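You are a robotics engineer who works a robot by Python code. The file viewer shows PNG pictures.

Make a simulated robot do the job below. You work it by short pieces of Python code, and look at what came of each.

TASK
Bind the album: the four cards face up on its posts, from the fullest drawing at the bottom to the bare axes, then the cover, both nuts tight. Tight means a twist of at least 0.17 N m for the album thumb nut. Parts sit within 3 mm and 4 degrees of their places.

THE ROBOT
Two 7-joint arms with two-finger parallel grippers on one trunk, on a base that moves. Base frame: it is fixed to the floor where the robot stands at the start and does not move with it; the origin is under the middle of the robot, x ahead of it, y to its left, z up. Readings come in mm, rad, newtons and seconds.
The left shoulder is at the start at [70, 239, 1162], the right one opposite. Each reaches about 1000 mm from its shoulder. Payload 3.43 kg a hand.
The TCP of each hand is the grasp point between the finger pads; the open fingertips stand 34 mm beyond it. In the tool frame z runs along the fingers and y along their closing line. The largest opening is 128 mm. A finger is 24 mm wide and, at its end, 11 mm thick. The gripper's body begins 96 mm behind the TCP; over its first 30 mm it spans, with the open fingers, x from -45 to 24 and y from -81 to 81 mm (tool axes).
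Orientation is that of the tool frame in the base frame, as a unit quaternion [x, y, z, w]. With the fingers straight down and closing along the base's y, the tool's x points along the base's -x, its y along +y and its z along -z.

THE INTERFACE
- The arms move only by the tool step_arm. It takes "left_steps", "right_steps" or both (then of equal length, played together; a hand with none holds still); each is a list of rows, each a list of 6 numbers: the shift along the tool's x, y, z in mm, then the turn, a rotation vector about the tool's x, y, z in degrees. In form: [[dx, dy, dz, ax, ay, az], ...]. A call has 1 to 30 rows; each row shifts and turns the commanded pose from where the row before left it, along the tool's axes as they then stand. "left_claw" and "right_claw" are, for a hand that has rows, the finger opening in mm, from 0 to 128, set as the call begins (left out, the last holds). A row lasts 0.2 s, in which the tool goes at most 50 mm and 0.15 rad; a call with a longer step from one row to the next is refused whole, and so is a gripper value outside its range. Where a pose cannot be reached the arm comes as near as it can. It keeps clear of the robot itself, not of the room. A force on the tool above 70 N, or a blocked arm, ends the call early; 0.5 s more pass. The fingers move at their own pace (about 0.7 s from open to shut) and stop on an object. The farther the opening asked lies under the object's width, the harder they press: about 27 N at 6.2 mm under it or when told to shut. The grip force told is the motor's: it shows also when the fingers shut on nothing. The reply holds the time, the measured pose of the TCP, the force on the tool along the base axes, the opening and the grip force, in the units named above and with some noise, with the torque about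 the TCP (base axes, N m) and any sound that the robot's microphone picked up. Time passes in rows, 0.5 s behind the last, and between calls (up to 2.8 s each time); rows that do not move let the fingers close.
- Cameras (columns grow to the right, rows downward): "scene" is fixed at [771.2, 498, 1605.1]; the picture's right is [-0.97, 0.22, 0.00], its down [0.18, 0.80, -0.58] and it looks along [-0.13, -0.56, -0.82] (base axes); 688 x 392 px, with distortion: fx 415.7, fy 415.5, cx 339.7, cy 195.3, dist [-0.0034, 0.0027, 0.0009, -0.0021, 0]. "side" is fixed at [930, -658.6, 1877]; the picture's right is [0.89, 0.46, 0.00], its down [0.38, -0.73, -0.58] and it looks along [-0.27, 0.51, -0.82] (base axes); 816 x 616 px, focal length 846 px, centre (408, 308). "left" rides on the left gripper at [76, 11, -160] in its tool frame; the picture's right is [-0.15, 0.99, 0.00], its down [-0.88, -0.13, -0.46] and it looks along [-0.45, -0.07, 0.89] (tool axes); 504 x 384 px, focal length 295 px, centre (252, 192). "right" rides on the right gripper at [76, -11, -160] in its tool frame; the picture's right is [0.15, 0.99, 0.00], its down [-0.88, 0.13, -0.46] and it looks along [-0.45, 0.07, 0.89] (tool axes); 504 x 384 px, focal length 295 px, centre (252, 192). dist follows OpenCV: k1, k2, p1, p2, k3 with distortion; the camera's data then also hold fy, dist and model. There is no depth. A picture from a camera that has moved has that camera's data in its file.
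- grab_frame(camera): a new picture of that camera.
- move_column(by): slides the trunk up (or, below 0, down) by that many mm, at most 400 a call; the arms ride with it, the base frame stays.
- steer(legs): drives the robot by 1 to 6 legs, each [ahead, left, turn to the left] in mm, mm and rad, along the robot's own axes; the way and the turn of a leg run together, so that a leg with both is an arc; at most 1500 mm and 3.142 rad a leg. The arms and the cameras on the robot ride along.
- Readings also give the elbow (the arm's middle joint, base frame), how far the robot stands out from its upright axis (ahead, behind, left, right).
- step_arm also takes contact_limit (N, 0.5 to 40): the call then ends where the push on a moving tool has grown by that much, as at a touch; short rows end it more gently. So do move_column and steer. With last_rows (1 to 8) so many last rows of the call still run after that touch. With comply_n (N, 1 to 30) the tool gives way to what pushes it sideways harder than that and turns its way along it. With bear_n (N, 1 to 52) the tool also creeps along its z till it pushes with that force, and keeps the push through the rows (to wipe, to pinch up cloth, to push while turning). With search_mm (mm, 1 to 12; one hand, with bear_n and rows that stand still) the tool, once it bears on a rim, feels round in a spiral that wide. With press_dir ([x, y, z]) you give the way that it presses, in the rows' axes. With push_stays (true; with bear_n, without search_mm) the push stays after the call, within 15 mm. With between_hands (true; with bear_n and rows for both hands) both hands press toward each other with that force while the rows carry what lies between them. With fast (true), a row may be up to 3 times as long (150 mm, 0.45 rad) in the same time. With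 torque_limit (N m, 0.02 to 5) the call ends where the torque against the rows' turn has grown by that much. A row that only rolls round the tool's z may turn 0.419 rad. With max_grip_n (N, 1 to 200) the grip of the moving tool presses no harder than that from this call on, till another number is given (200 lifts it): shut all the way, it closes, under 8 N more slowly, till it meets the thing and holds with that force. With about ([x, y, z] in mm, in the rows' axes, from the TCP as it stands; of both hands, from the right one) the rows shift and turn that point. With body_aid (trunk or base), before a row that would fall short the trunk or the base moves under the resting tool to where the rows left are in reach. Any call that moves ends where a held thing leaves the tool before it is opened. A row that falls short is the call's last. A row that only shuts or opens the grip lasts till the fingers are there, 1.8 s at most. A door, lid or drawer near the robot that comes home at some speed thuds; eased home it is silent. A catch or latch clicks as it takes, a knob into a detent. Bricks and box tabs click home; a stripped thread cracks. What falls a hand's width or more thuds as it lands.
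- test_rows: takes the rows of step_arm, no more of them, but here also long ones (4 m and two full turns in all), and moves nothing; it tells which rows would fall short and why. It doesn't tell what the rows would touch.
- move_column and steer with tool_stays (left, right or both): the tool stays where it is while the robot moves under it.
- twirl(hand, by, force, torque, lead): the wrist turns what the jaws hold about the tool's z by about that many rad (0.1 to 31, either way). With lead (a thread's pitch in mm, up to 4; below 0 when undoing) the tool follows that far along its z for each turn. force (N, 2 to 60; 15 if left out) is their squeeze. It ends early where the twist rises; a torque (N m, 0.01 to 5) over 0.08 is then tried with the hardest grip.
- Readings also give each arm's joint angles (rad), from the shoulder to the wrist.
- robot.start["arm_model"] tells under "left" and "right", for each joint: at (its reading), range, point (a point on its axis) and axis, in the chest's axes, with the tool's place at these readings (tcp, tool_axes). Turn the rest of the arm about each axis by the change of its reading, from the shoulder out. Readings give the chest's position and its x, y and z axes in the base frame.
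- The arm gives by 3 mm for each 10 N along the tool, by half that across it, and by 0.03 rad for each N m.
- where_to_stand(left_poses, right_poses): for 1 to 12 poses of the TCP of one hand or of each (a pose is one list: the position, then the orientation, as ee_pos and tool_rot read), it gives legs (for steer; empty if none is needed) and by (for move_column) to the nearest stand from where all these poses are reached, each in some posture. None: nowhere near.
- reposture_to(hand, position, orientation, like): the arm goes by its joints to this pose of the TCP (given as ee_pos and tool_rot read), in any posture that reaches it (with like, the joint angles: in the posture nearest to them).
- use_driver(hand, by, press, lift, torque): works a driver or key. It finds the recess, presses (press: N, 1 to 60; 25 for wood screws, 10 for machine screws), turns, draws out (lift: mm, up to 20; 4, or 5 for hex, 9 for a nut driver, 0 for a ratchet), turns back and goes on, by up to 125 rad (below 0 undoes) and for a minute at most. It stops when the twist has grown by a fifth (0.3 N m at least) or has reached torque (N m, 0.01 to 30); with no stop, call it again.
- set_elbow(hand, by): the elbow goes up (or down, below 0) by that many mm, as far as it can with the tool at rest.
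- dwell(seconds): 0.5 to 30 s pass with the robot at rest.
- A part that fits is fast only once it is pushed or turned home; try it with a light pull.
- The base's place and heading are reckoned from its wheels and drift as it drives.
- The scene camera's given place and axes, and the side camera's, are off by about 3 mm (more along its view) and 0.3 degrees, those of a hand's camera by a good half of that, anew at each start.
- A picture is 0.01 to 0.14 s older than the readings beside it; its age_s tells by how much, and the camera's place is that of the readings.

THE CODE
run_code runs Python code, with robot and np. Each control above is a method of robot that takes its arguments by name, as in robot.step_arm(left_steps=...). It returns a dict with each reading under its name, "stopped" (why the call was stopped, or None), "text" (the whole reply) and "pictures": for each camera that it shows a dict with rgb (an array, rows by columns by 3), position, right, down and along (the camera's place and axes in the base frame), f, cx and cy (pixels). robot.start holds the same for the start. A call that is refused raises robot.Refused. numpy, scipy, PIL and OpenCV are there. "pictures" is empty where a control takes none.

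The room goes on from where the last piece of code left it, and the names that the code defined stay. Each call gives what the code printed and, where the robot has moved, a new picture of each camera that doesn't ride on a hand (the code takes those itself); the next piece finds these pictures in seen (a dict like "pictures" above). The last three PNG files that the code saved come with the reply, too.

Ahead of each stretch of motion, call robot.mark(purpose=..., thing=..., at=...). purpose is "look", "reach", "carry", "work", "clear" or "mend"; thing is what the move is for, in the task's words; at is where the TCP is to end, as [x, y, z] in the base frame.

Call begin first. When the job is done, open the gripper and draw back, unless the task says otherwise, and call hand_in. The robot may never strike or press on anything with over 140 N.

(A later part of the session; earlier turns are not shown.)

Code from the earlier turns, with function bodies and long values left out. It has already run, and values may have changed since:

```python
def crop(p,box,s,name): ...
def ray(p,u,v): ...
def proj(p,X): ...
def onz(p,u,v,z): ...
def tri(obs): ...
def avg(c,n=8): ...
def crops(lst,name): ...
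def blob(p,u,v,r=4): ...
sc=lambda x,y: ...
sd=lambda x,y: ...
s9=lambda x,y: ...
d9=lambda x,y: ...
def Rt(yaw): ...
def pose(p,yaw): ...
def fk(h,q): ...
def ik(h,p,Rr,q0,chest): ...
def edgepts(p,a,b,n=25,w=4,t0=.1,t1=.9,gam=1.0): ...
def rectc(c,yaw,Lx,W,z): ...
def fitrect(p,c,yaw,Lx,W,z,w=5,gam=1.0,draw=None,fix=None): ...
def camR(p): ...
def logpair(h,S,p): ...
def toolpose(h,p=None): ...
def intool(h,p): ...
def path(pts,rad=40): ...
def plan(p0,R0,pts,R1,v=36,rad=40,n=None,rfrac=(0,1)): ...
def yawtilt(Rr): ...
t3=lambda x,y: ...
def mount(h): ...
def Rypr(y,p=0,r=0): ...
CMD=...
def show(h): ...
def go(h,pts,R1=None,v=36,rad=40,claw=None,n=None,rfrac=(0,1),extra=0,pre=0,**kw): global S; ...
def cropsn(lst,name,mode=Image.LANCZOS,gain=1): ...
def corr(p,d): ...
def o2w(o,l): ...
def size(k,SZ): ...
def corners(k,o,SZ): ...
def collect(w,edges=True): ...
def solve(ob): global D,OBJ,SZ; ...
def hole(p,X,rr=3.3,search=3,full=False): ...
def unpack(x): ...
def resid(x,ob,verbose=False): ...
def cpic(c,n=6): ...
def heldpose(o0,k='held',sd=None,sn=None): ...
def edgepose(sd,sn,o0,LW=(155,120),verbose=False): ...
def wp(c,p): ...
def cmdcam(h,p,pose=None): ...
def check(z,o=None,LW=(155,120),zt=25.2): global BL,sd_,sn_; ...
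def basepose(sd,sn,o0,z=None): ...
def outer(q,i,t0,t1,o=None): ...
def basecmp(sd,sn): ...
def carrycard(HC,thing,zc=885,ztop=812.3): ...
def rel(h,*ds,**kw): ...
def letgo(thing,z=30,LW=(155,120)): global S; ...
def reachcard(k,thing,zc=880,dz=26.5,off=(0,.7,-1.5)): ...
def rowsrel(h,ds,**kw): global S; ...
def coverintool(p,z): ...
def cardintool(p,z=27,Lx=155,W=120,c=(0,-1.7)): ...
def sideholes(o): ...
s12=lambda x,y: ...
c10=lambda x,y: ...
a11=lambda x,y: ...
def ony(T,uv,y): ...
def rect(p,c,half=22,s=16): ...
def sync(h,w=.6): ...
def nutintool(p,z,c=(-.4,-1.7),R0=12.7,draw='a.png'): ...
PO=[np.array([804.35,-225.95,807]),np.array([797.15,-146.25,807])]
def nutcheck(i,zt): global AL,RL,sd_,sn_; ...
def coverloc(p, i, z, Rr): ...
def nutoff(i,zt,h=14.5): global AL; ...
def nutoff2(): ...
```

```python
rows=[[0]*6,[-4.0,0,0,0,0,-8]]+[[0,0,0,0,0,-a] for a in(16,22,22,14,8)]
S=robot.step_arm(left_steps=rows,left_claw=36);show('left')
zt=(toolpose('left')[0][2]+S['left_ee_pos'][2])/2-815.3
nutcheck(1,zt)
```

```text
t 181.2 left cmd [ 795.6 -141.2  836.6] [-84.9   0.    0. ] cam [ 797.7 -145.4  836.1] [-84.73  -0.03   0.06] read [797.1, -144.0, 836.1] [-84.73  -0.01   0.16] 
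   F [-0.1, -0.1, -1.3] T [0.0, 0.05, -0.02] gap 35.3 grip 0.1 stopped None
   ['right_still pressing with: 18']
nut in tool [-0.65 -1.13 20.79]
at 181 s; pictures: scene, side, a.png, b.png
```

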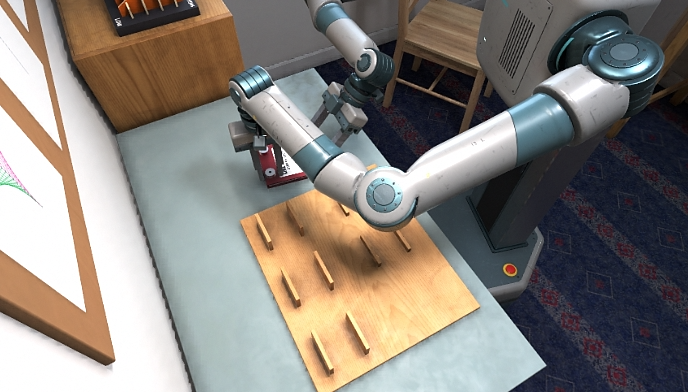

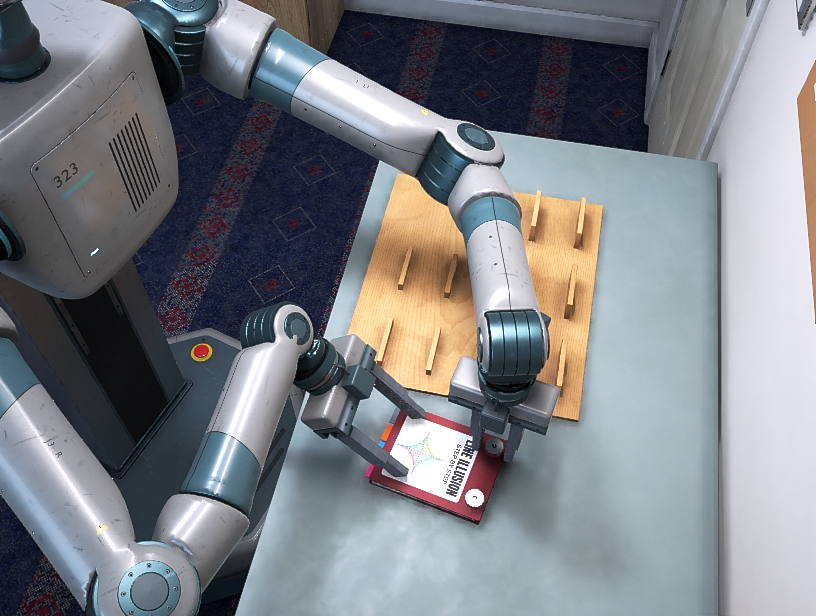

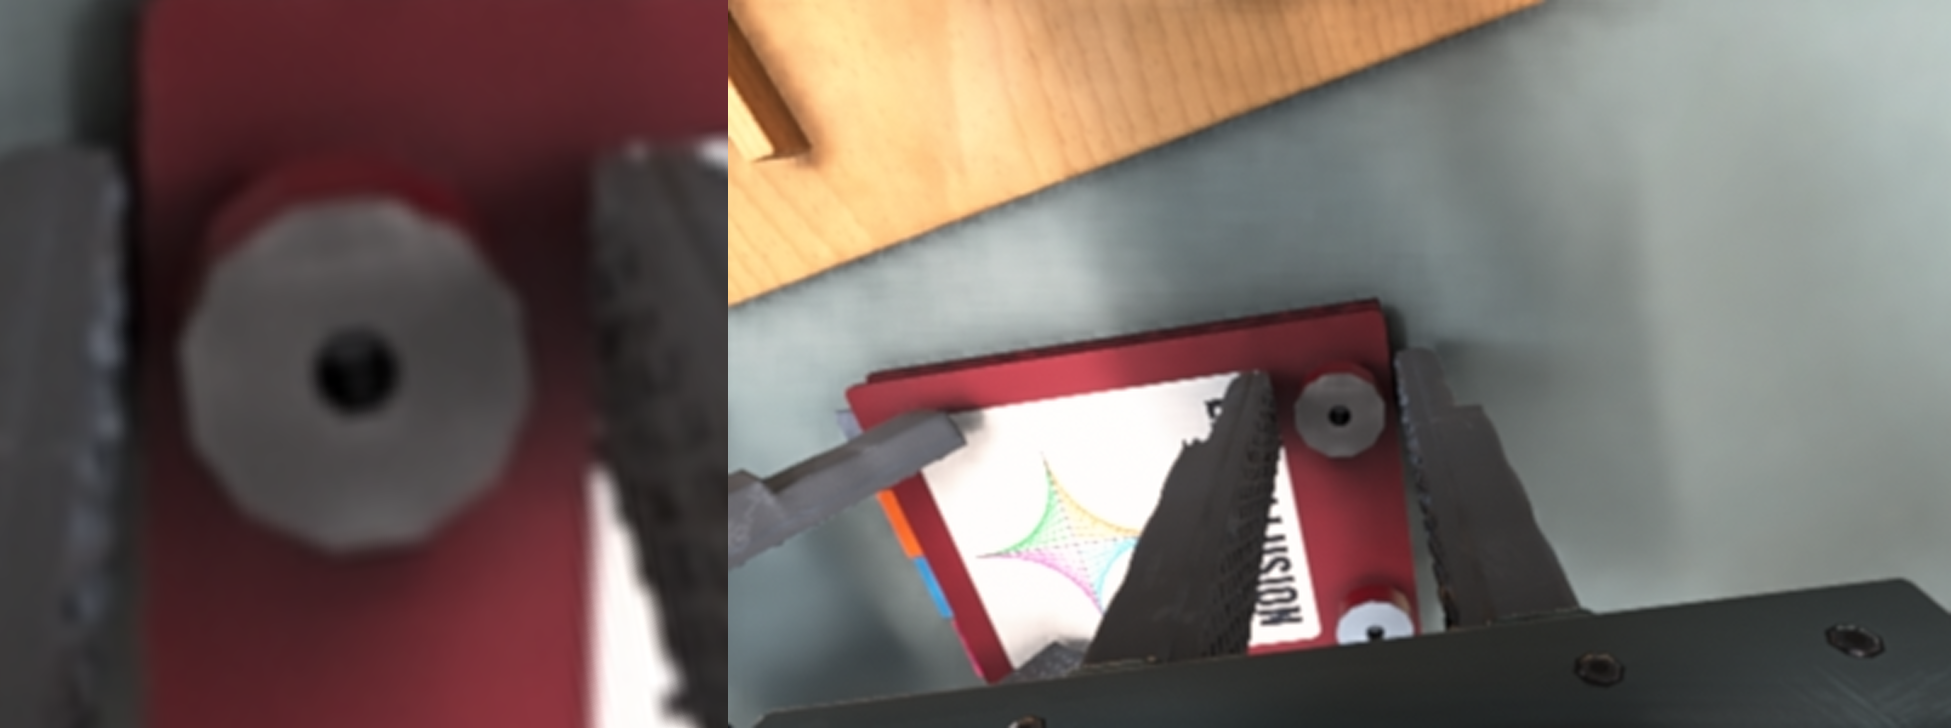

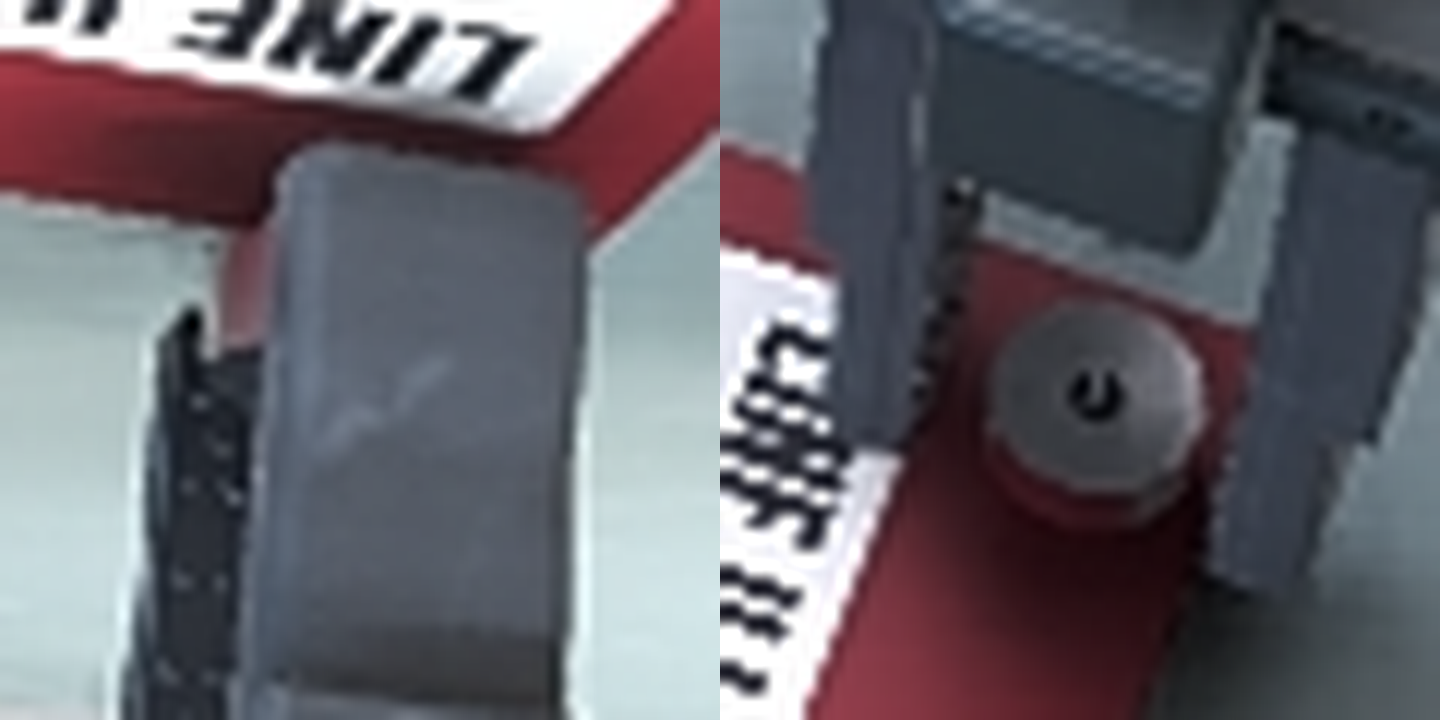

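```python
S=robot.twirl(hand='left',by=31,force=15,torque=0.25,lead=1.0);print(S['text'])
nutcheck(1,23.5)
```

```text
t: 249.5
left_ee_pos: [796.2, -146.6, 833.1]
left_tool_rot: [0.955, 0.297, 0.002, -0.003]
left_contact_force: [-0.5, -0.4, -0.2]
left_mean force: [0.77, -0.25, -0.59]
left_wrist_torque: [0.0, -0.01, 0.01]
left_finger_gap: 36.4
left_gripper_force: 0.0
left_joint angles: [1.168, 0.19, -1.14, 1.363, 1.093, -1.808, -1.513]
left_elbow: [595.0, 122.3, 1006.1]
right_ee_pos: [669.5, -195.9, 830.6]
right_tool_rot: [-0.097, 0.938, 0.036, 0.332]
right_contact_force: [0.5, -0.4, 18.1]
right_mean force: [-0.26, -0.2, 17.65]
right_still pressing with: 18
right_wrist_torque: [0.02, -0.21, -0.04]
right_finger_gap: 80.2
right_gripper_force: 0.1
right_joint angles: [1.216, 0.431, -1.658, 2.244, -2.651, 1.614, -1.546]
right_elbow: [577.5, -559.2, 1020.9]
trunk travel left (down, up): [-643.0, 297.0]
robot x, y, heading: [131.2, -176.1, 0.002]
stands out: [760.0, 299.0, 374.0, 456.0]
chest position: [133.7, -173.2, 1162.1]
chest axes: [[1.0, 0.0016, -0.003], [-0.0016, 1.0, 0.0003], [0.003, -0.0003, 1.0]]
fingers rolled: 23.911
strokes: 11
stopped: the twist at the wrist rose to the torque asked for
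nut in tool [ 0.98 -1.99 23.5 ]
at 250 s; pictures: scene, side, a.png, b.png
```

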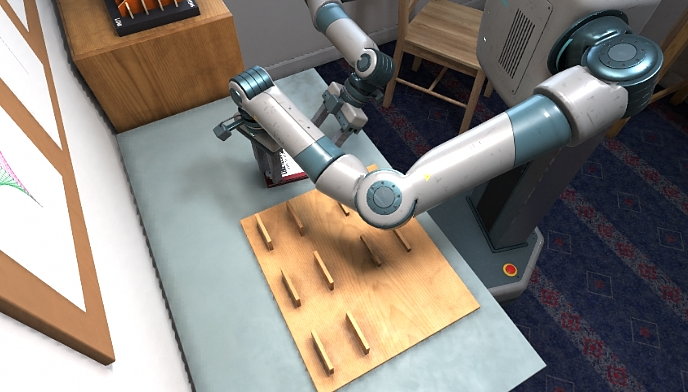

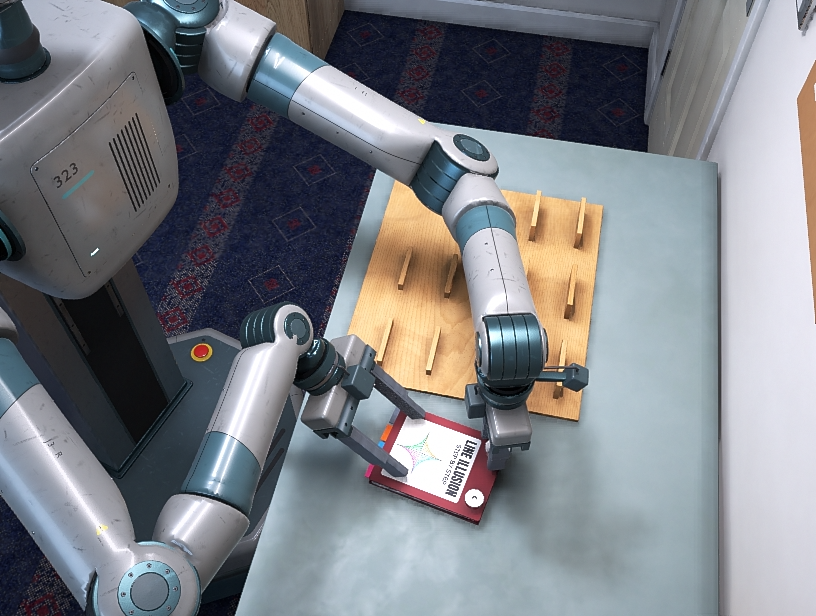

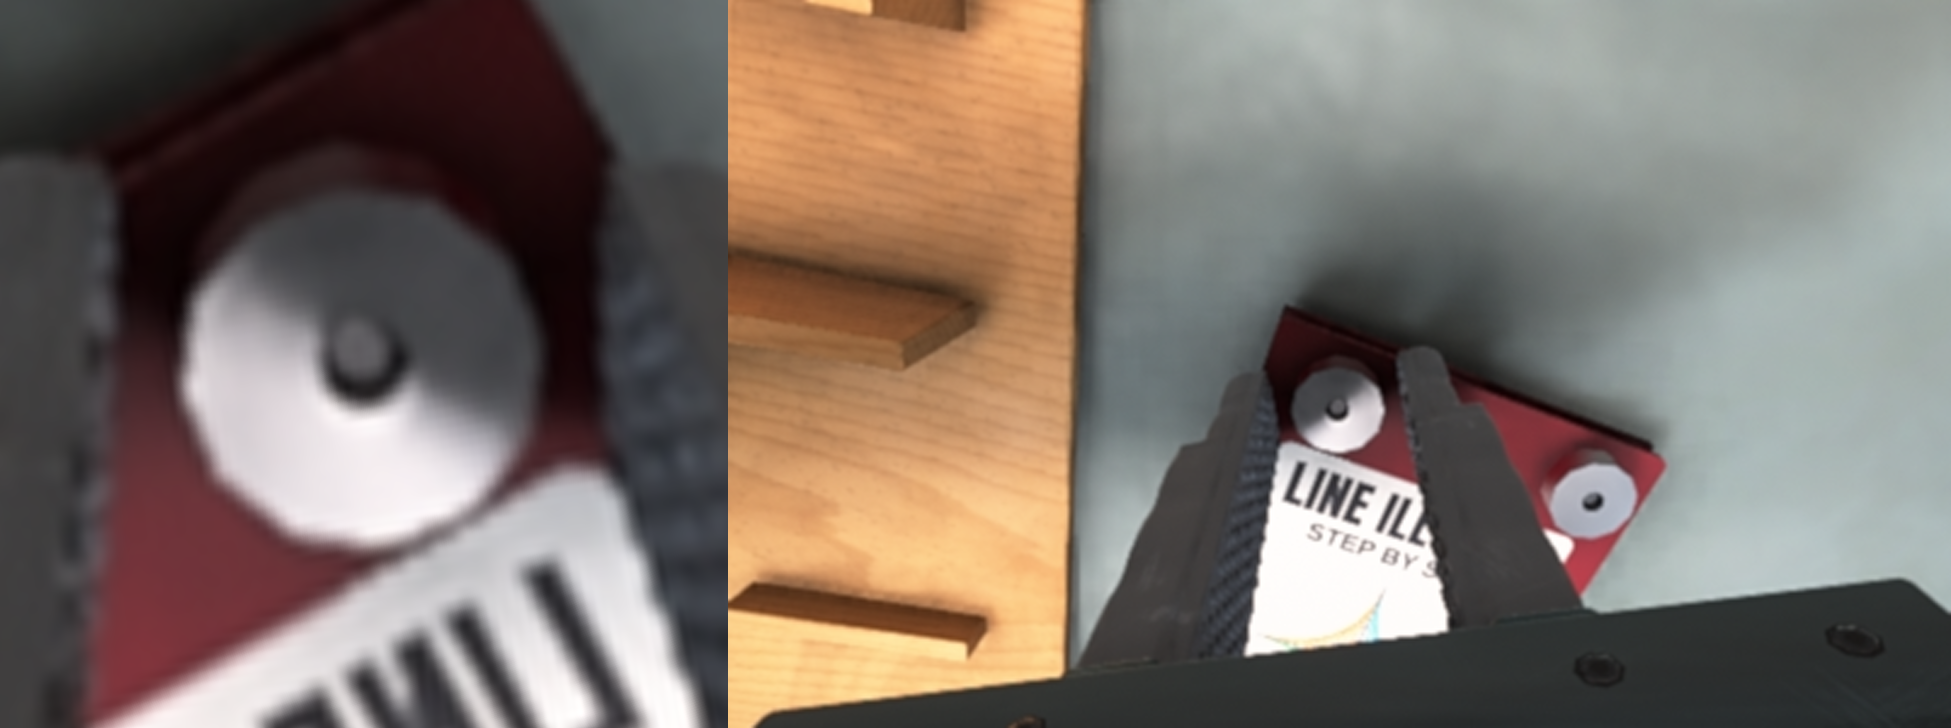

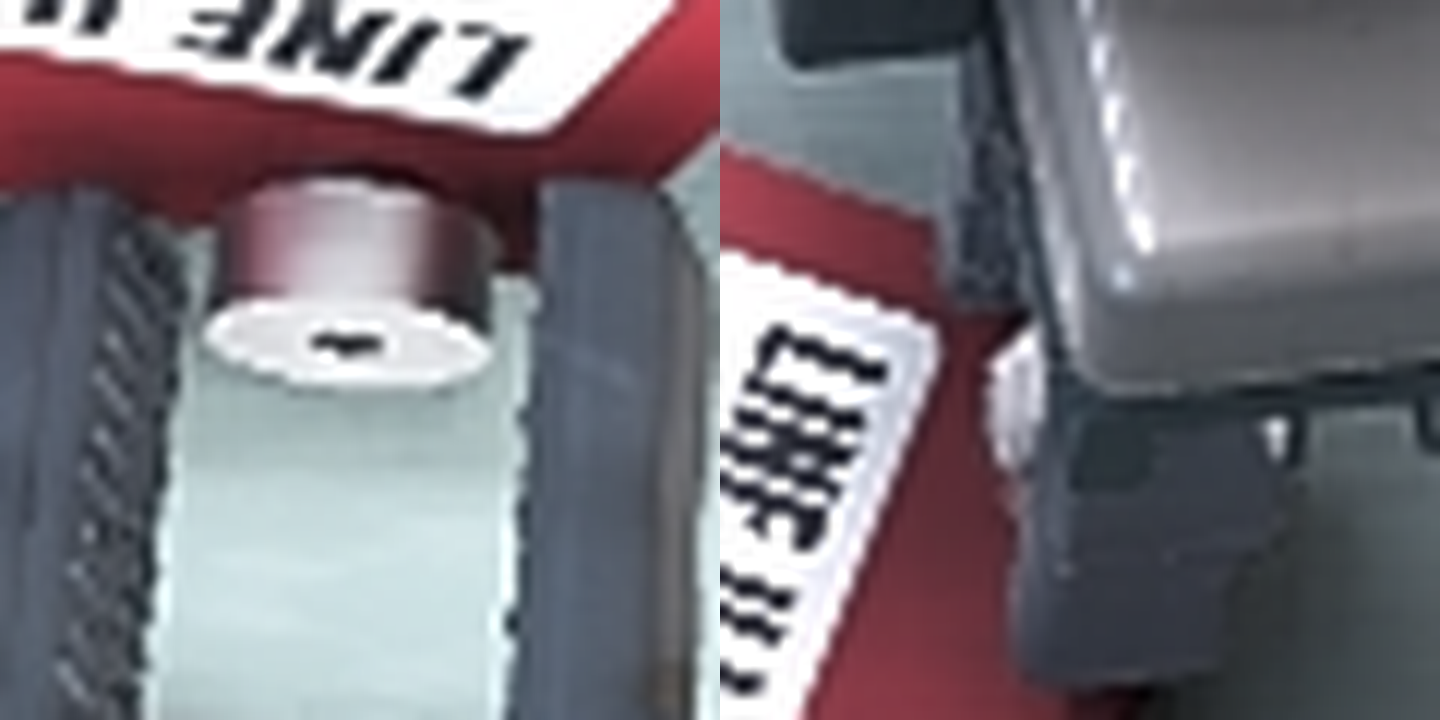

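```python
sync('left',1.0);sync('right',1.0)
pl,Rl=CMD['left'];pr,Rr_=CMD['right']
rl=plan(pl,Rl,[pl+[0,0,60],(745,-20,960)],Rl,rad=30,n=10)
rr=plan(pr,Rr_,[pr+[0,0,45],(600,-300,950)],Rr_,rad=25,n=10)
t=robot.test_rows(left_steps=rl,right_steps=rr)['text'];print(t);assert 'every row' in t
robot.mark(purpose='clear',thing='album',at=[745,-20,960])
S=robot.step_arm(left_steps=rl,right_steps=rr,left_claw=60);print(S['text'])
sdf,snf=cpic('side',8),cpic('scene',8);RF=avg('right',6);LF=avg('left',6)
cropsn([(sdf,(360,395,520,530),6),(snf,(250,128,340,195),9)],'a.png')
crop(RF,(0,0,504,300),3,'b.png');crop(LF,(0,0,504,300),3,'c.png')
print(edgepose(sdf,snf,[736,-192,796.4,5.1],(161,126),True))
for i in(0,1):
    X=PO[i]+[0,0,4.4];print(tri([(sdf,hole(sdf,X,rr=3,search=2)),(snf,hole(snf,X,rr=3,search=1))]))
```

```text
right hand would fall short: row 7, 8, 9, 10 (row 7: joint 4 at its end (1 is at the shoulder); short by 7.0 mm and 0.0 rad; the last pose is in reach with the trunk moved by 150.0 mm; with body_aid the robot looks for a place from which the rows are in reach)
Traceback (most recent call last):
  File "code72", line 6, in <module>
    t=robot.test_rows(left_steps=rl,right_steps=rr)['text'];print(t);assert 'every row' in t
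                                                                            ^^^^^^^^^^^^^^^^
AssertionError
at 250 s; pictures: scene, side
```

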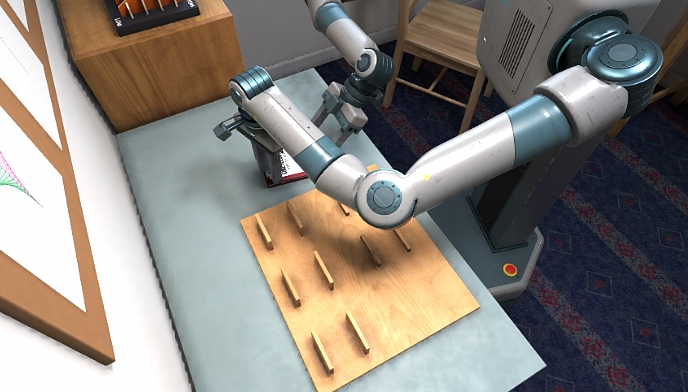

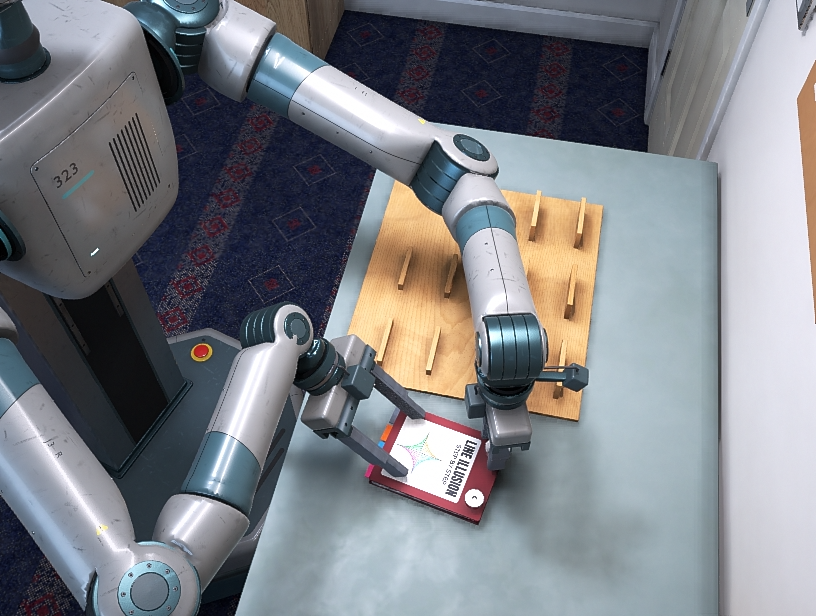

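```python
rr=plan(pr,Rr_,[pr+[0,0,45],(640,-320,950)],Rypr(8,-18,0),rad=25,n=10,rfrac=(.15,1))
t=robot.test_rows(left_steps=rl,right_steps=rr)['text'];print(t);assert 'every row' in t
robot.mark(purpose='clear',thing='album',at=[745,-20,960])
S=robot.step_arm(left_steps=rl,right_steps=rr,left_claw=60);print(S['text'])
sdf,snf=cpic('side',8),cpic('scene',8);RF=avg('right',6);LF=avg('left',6)
cropsn([(sdf,(360,395,520,530),6),(snf,(250,128,340,195),9)],'a.png')
crop(RF,(0,0,504,300),3,'b.png');crop(LF,(0,0,504,300),3,'c.png')
print(edgepose(sdf,snf,[736,-192,796.4,5.1],(161,126),True))
for i in(0,1):
    X=PO[i]+[0,0,4.4];print(tri([(sdf,hole(sdf,X,rr=3,search=2)),(snf,hole(snf,X,rr=3,search=1))]))
```

```text
every row is in reach
t: 252.8
left_ee_pos: [745.0, -19.0, 958.4]
left_tool_rot: [0.955, 0.298, 0.0, -0.004]
left_contact_force: [0.5, 0.6, -0.8]
left_wrist_torque: [0.03, 0.01, 0.0]
left_finger_gap: 60.0
left_gripper_force: 0.0
left_joint angles: [1.475, 0.56, -1.335, 1.731, 1.513, -1.77, -1.384]
left_elbow: [578.6, 270.4, 1134.0]
right_ee_pos: [642.6, -319.3, 943.0]
right_tool_rot: [-0.073, 0.986, 0.008, 0.152]
right_contact_force: [0.4, 0.5, -0.2]
right_wrist_torque: [0.03, 0.01, 0.01]
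right_finger_gap: 80.2
right_gripper_force: 0.0
right_joint angles: [1.449, 0.702, -1.396, 2.314, -1.883, 1.672, -1.719]
right_elbow: [549.4, -662.9, 1125.1]
left joints allow a turn about the tool's z of: [1.571, -4.363]
right joints allow a turn about the tool's z of: [4.887, -1.222]
trunk travel left (down, up): [-643.0, 297.0]
robot x, y, heading: [131.2, -176.1, 0.002]
stands out: [710.0, 299.0, 517.0, 565.0]
chest position: [134.3, -172.5, 1161.5]
chest axes: [[1.0, 0.0016, -0.0043], [-0.0016, 1.0, 0.0001], [0.0043, -0.0001, 1.0]]
[np.float64(0.18), np.float64(0.03), np.float64(0.1), np.float64(-0.08), np.float64(0.12), np.float64(0.32), np.float64(0.18), np.float64(0.6)]
(array([ 736.1 , -192.01,  796.11,    4.87]), array([ 800.96, -186.49,  796.11]))
(array([ 803.9986429 , -225.16008457,  813.27184873]), [0.3, 0.3])
(array([ 796.46332047, -145.9843931 ,  812.74727185]), [0.2, 0.2])
at 253 s; pictures: scene, side, a.png, b.png, c.png
```

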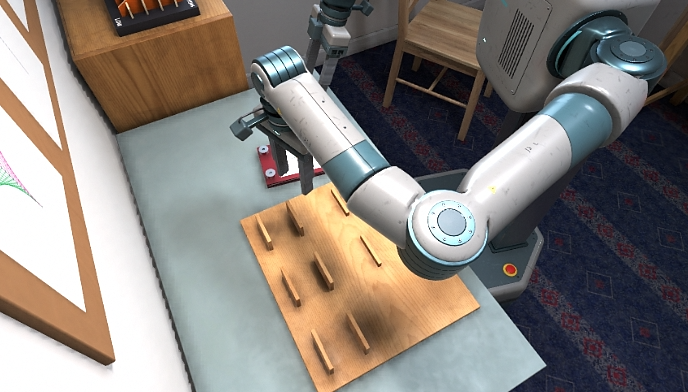

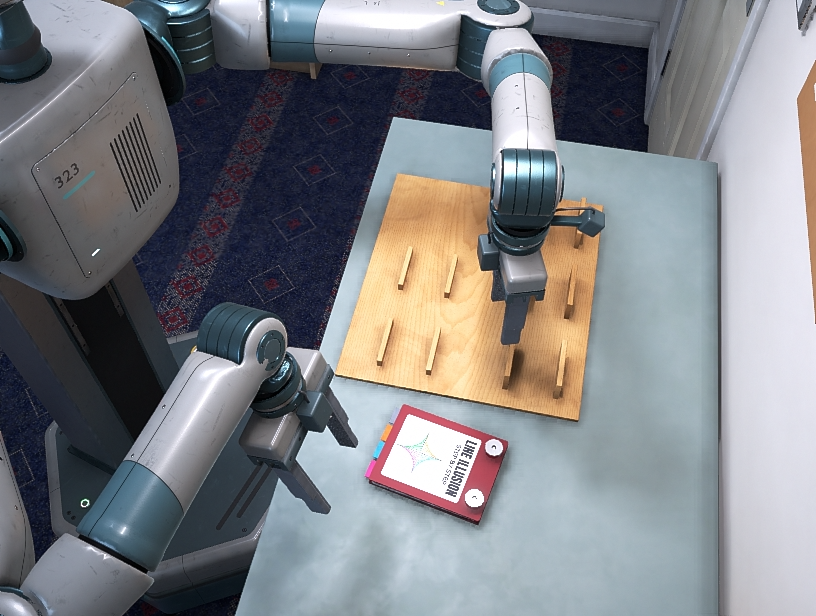

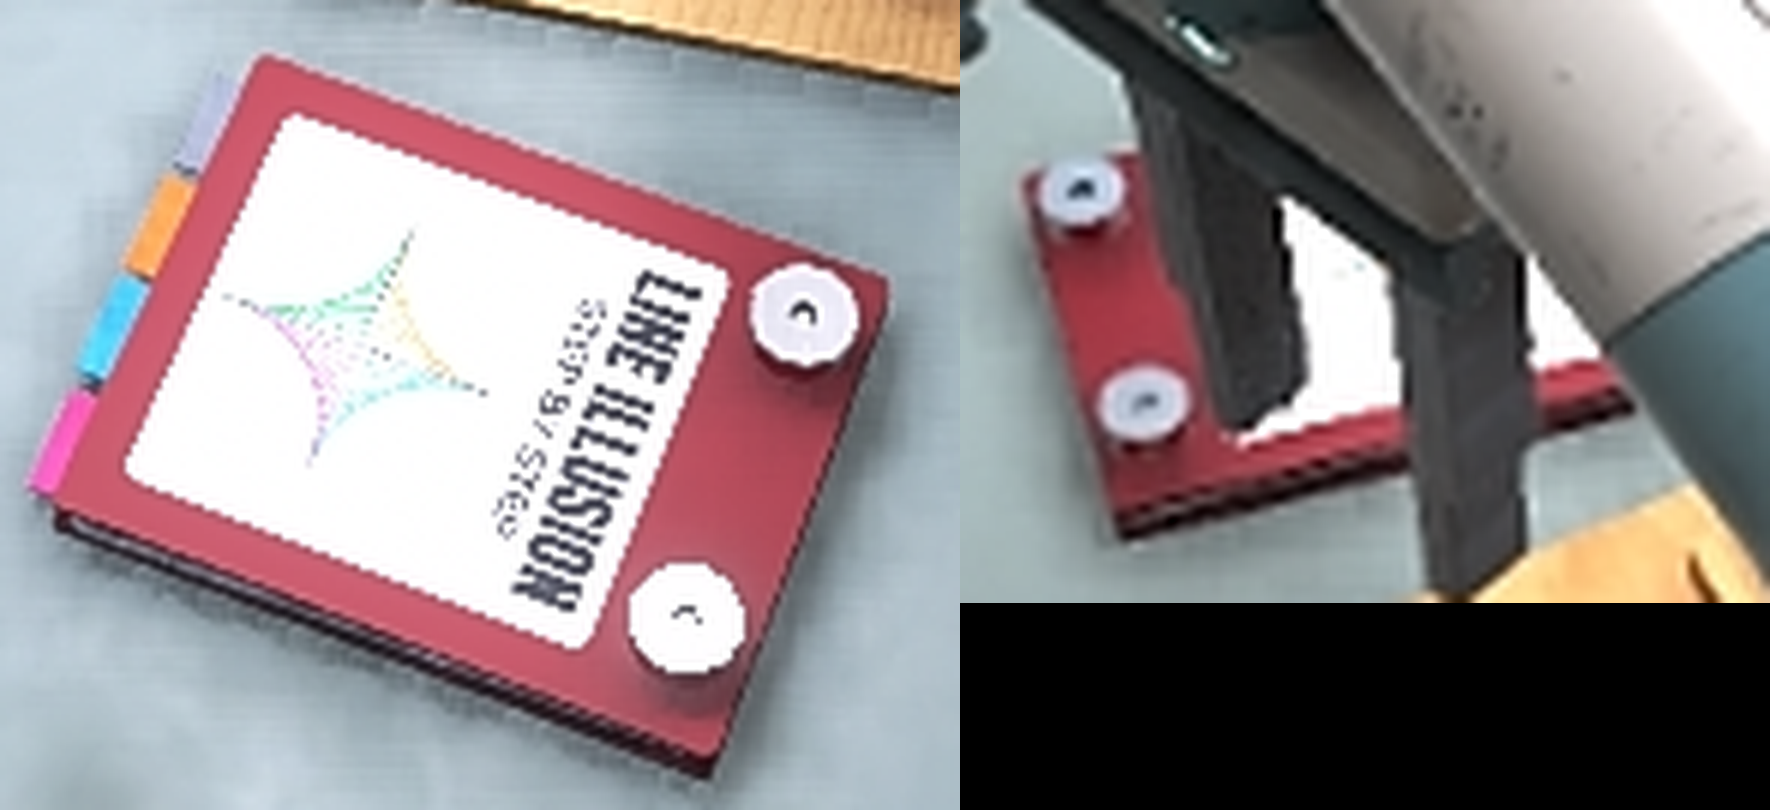

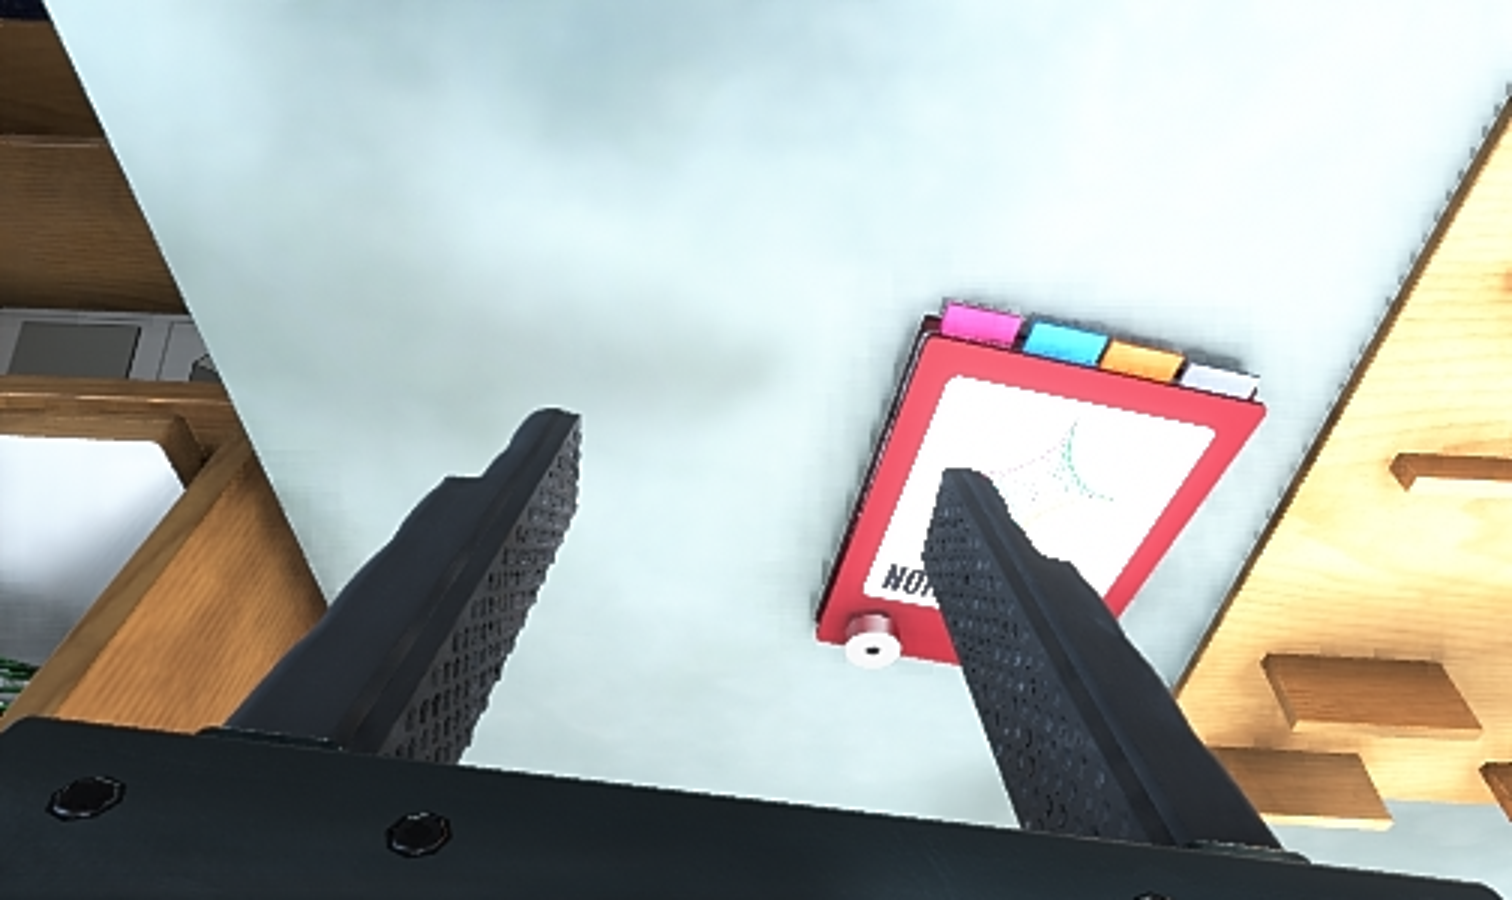

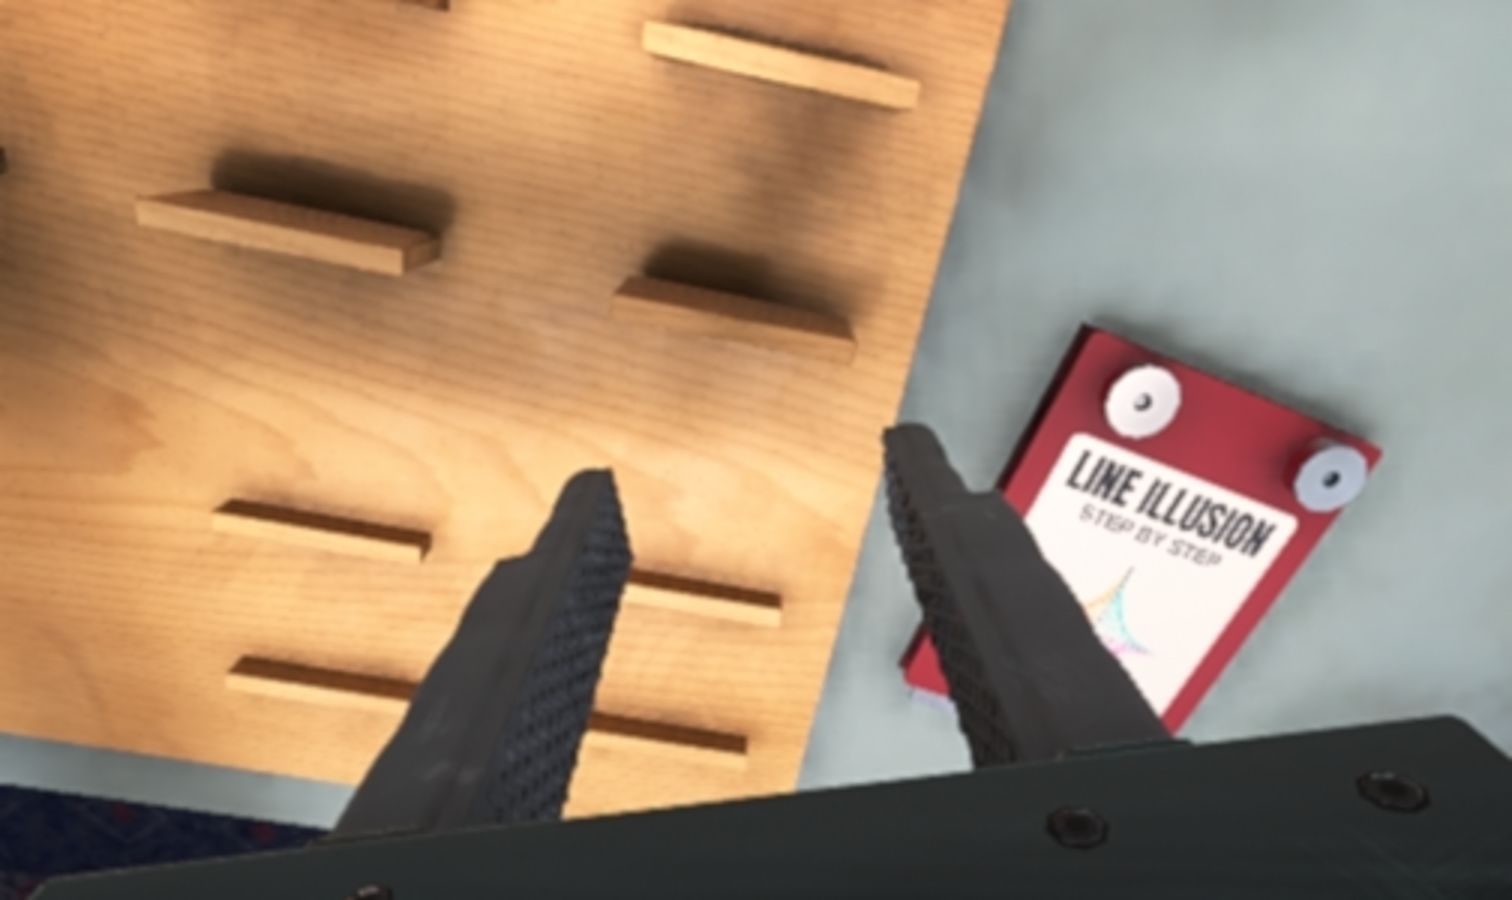

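Request:
hand_in()

```text
Handed in.
```

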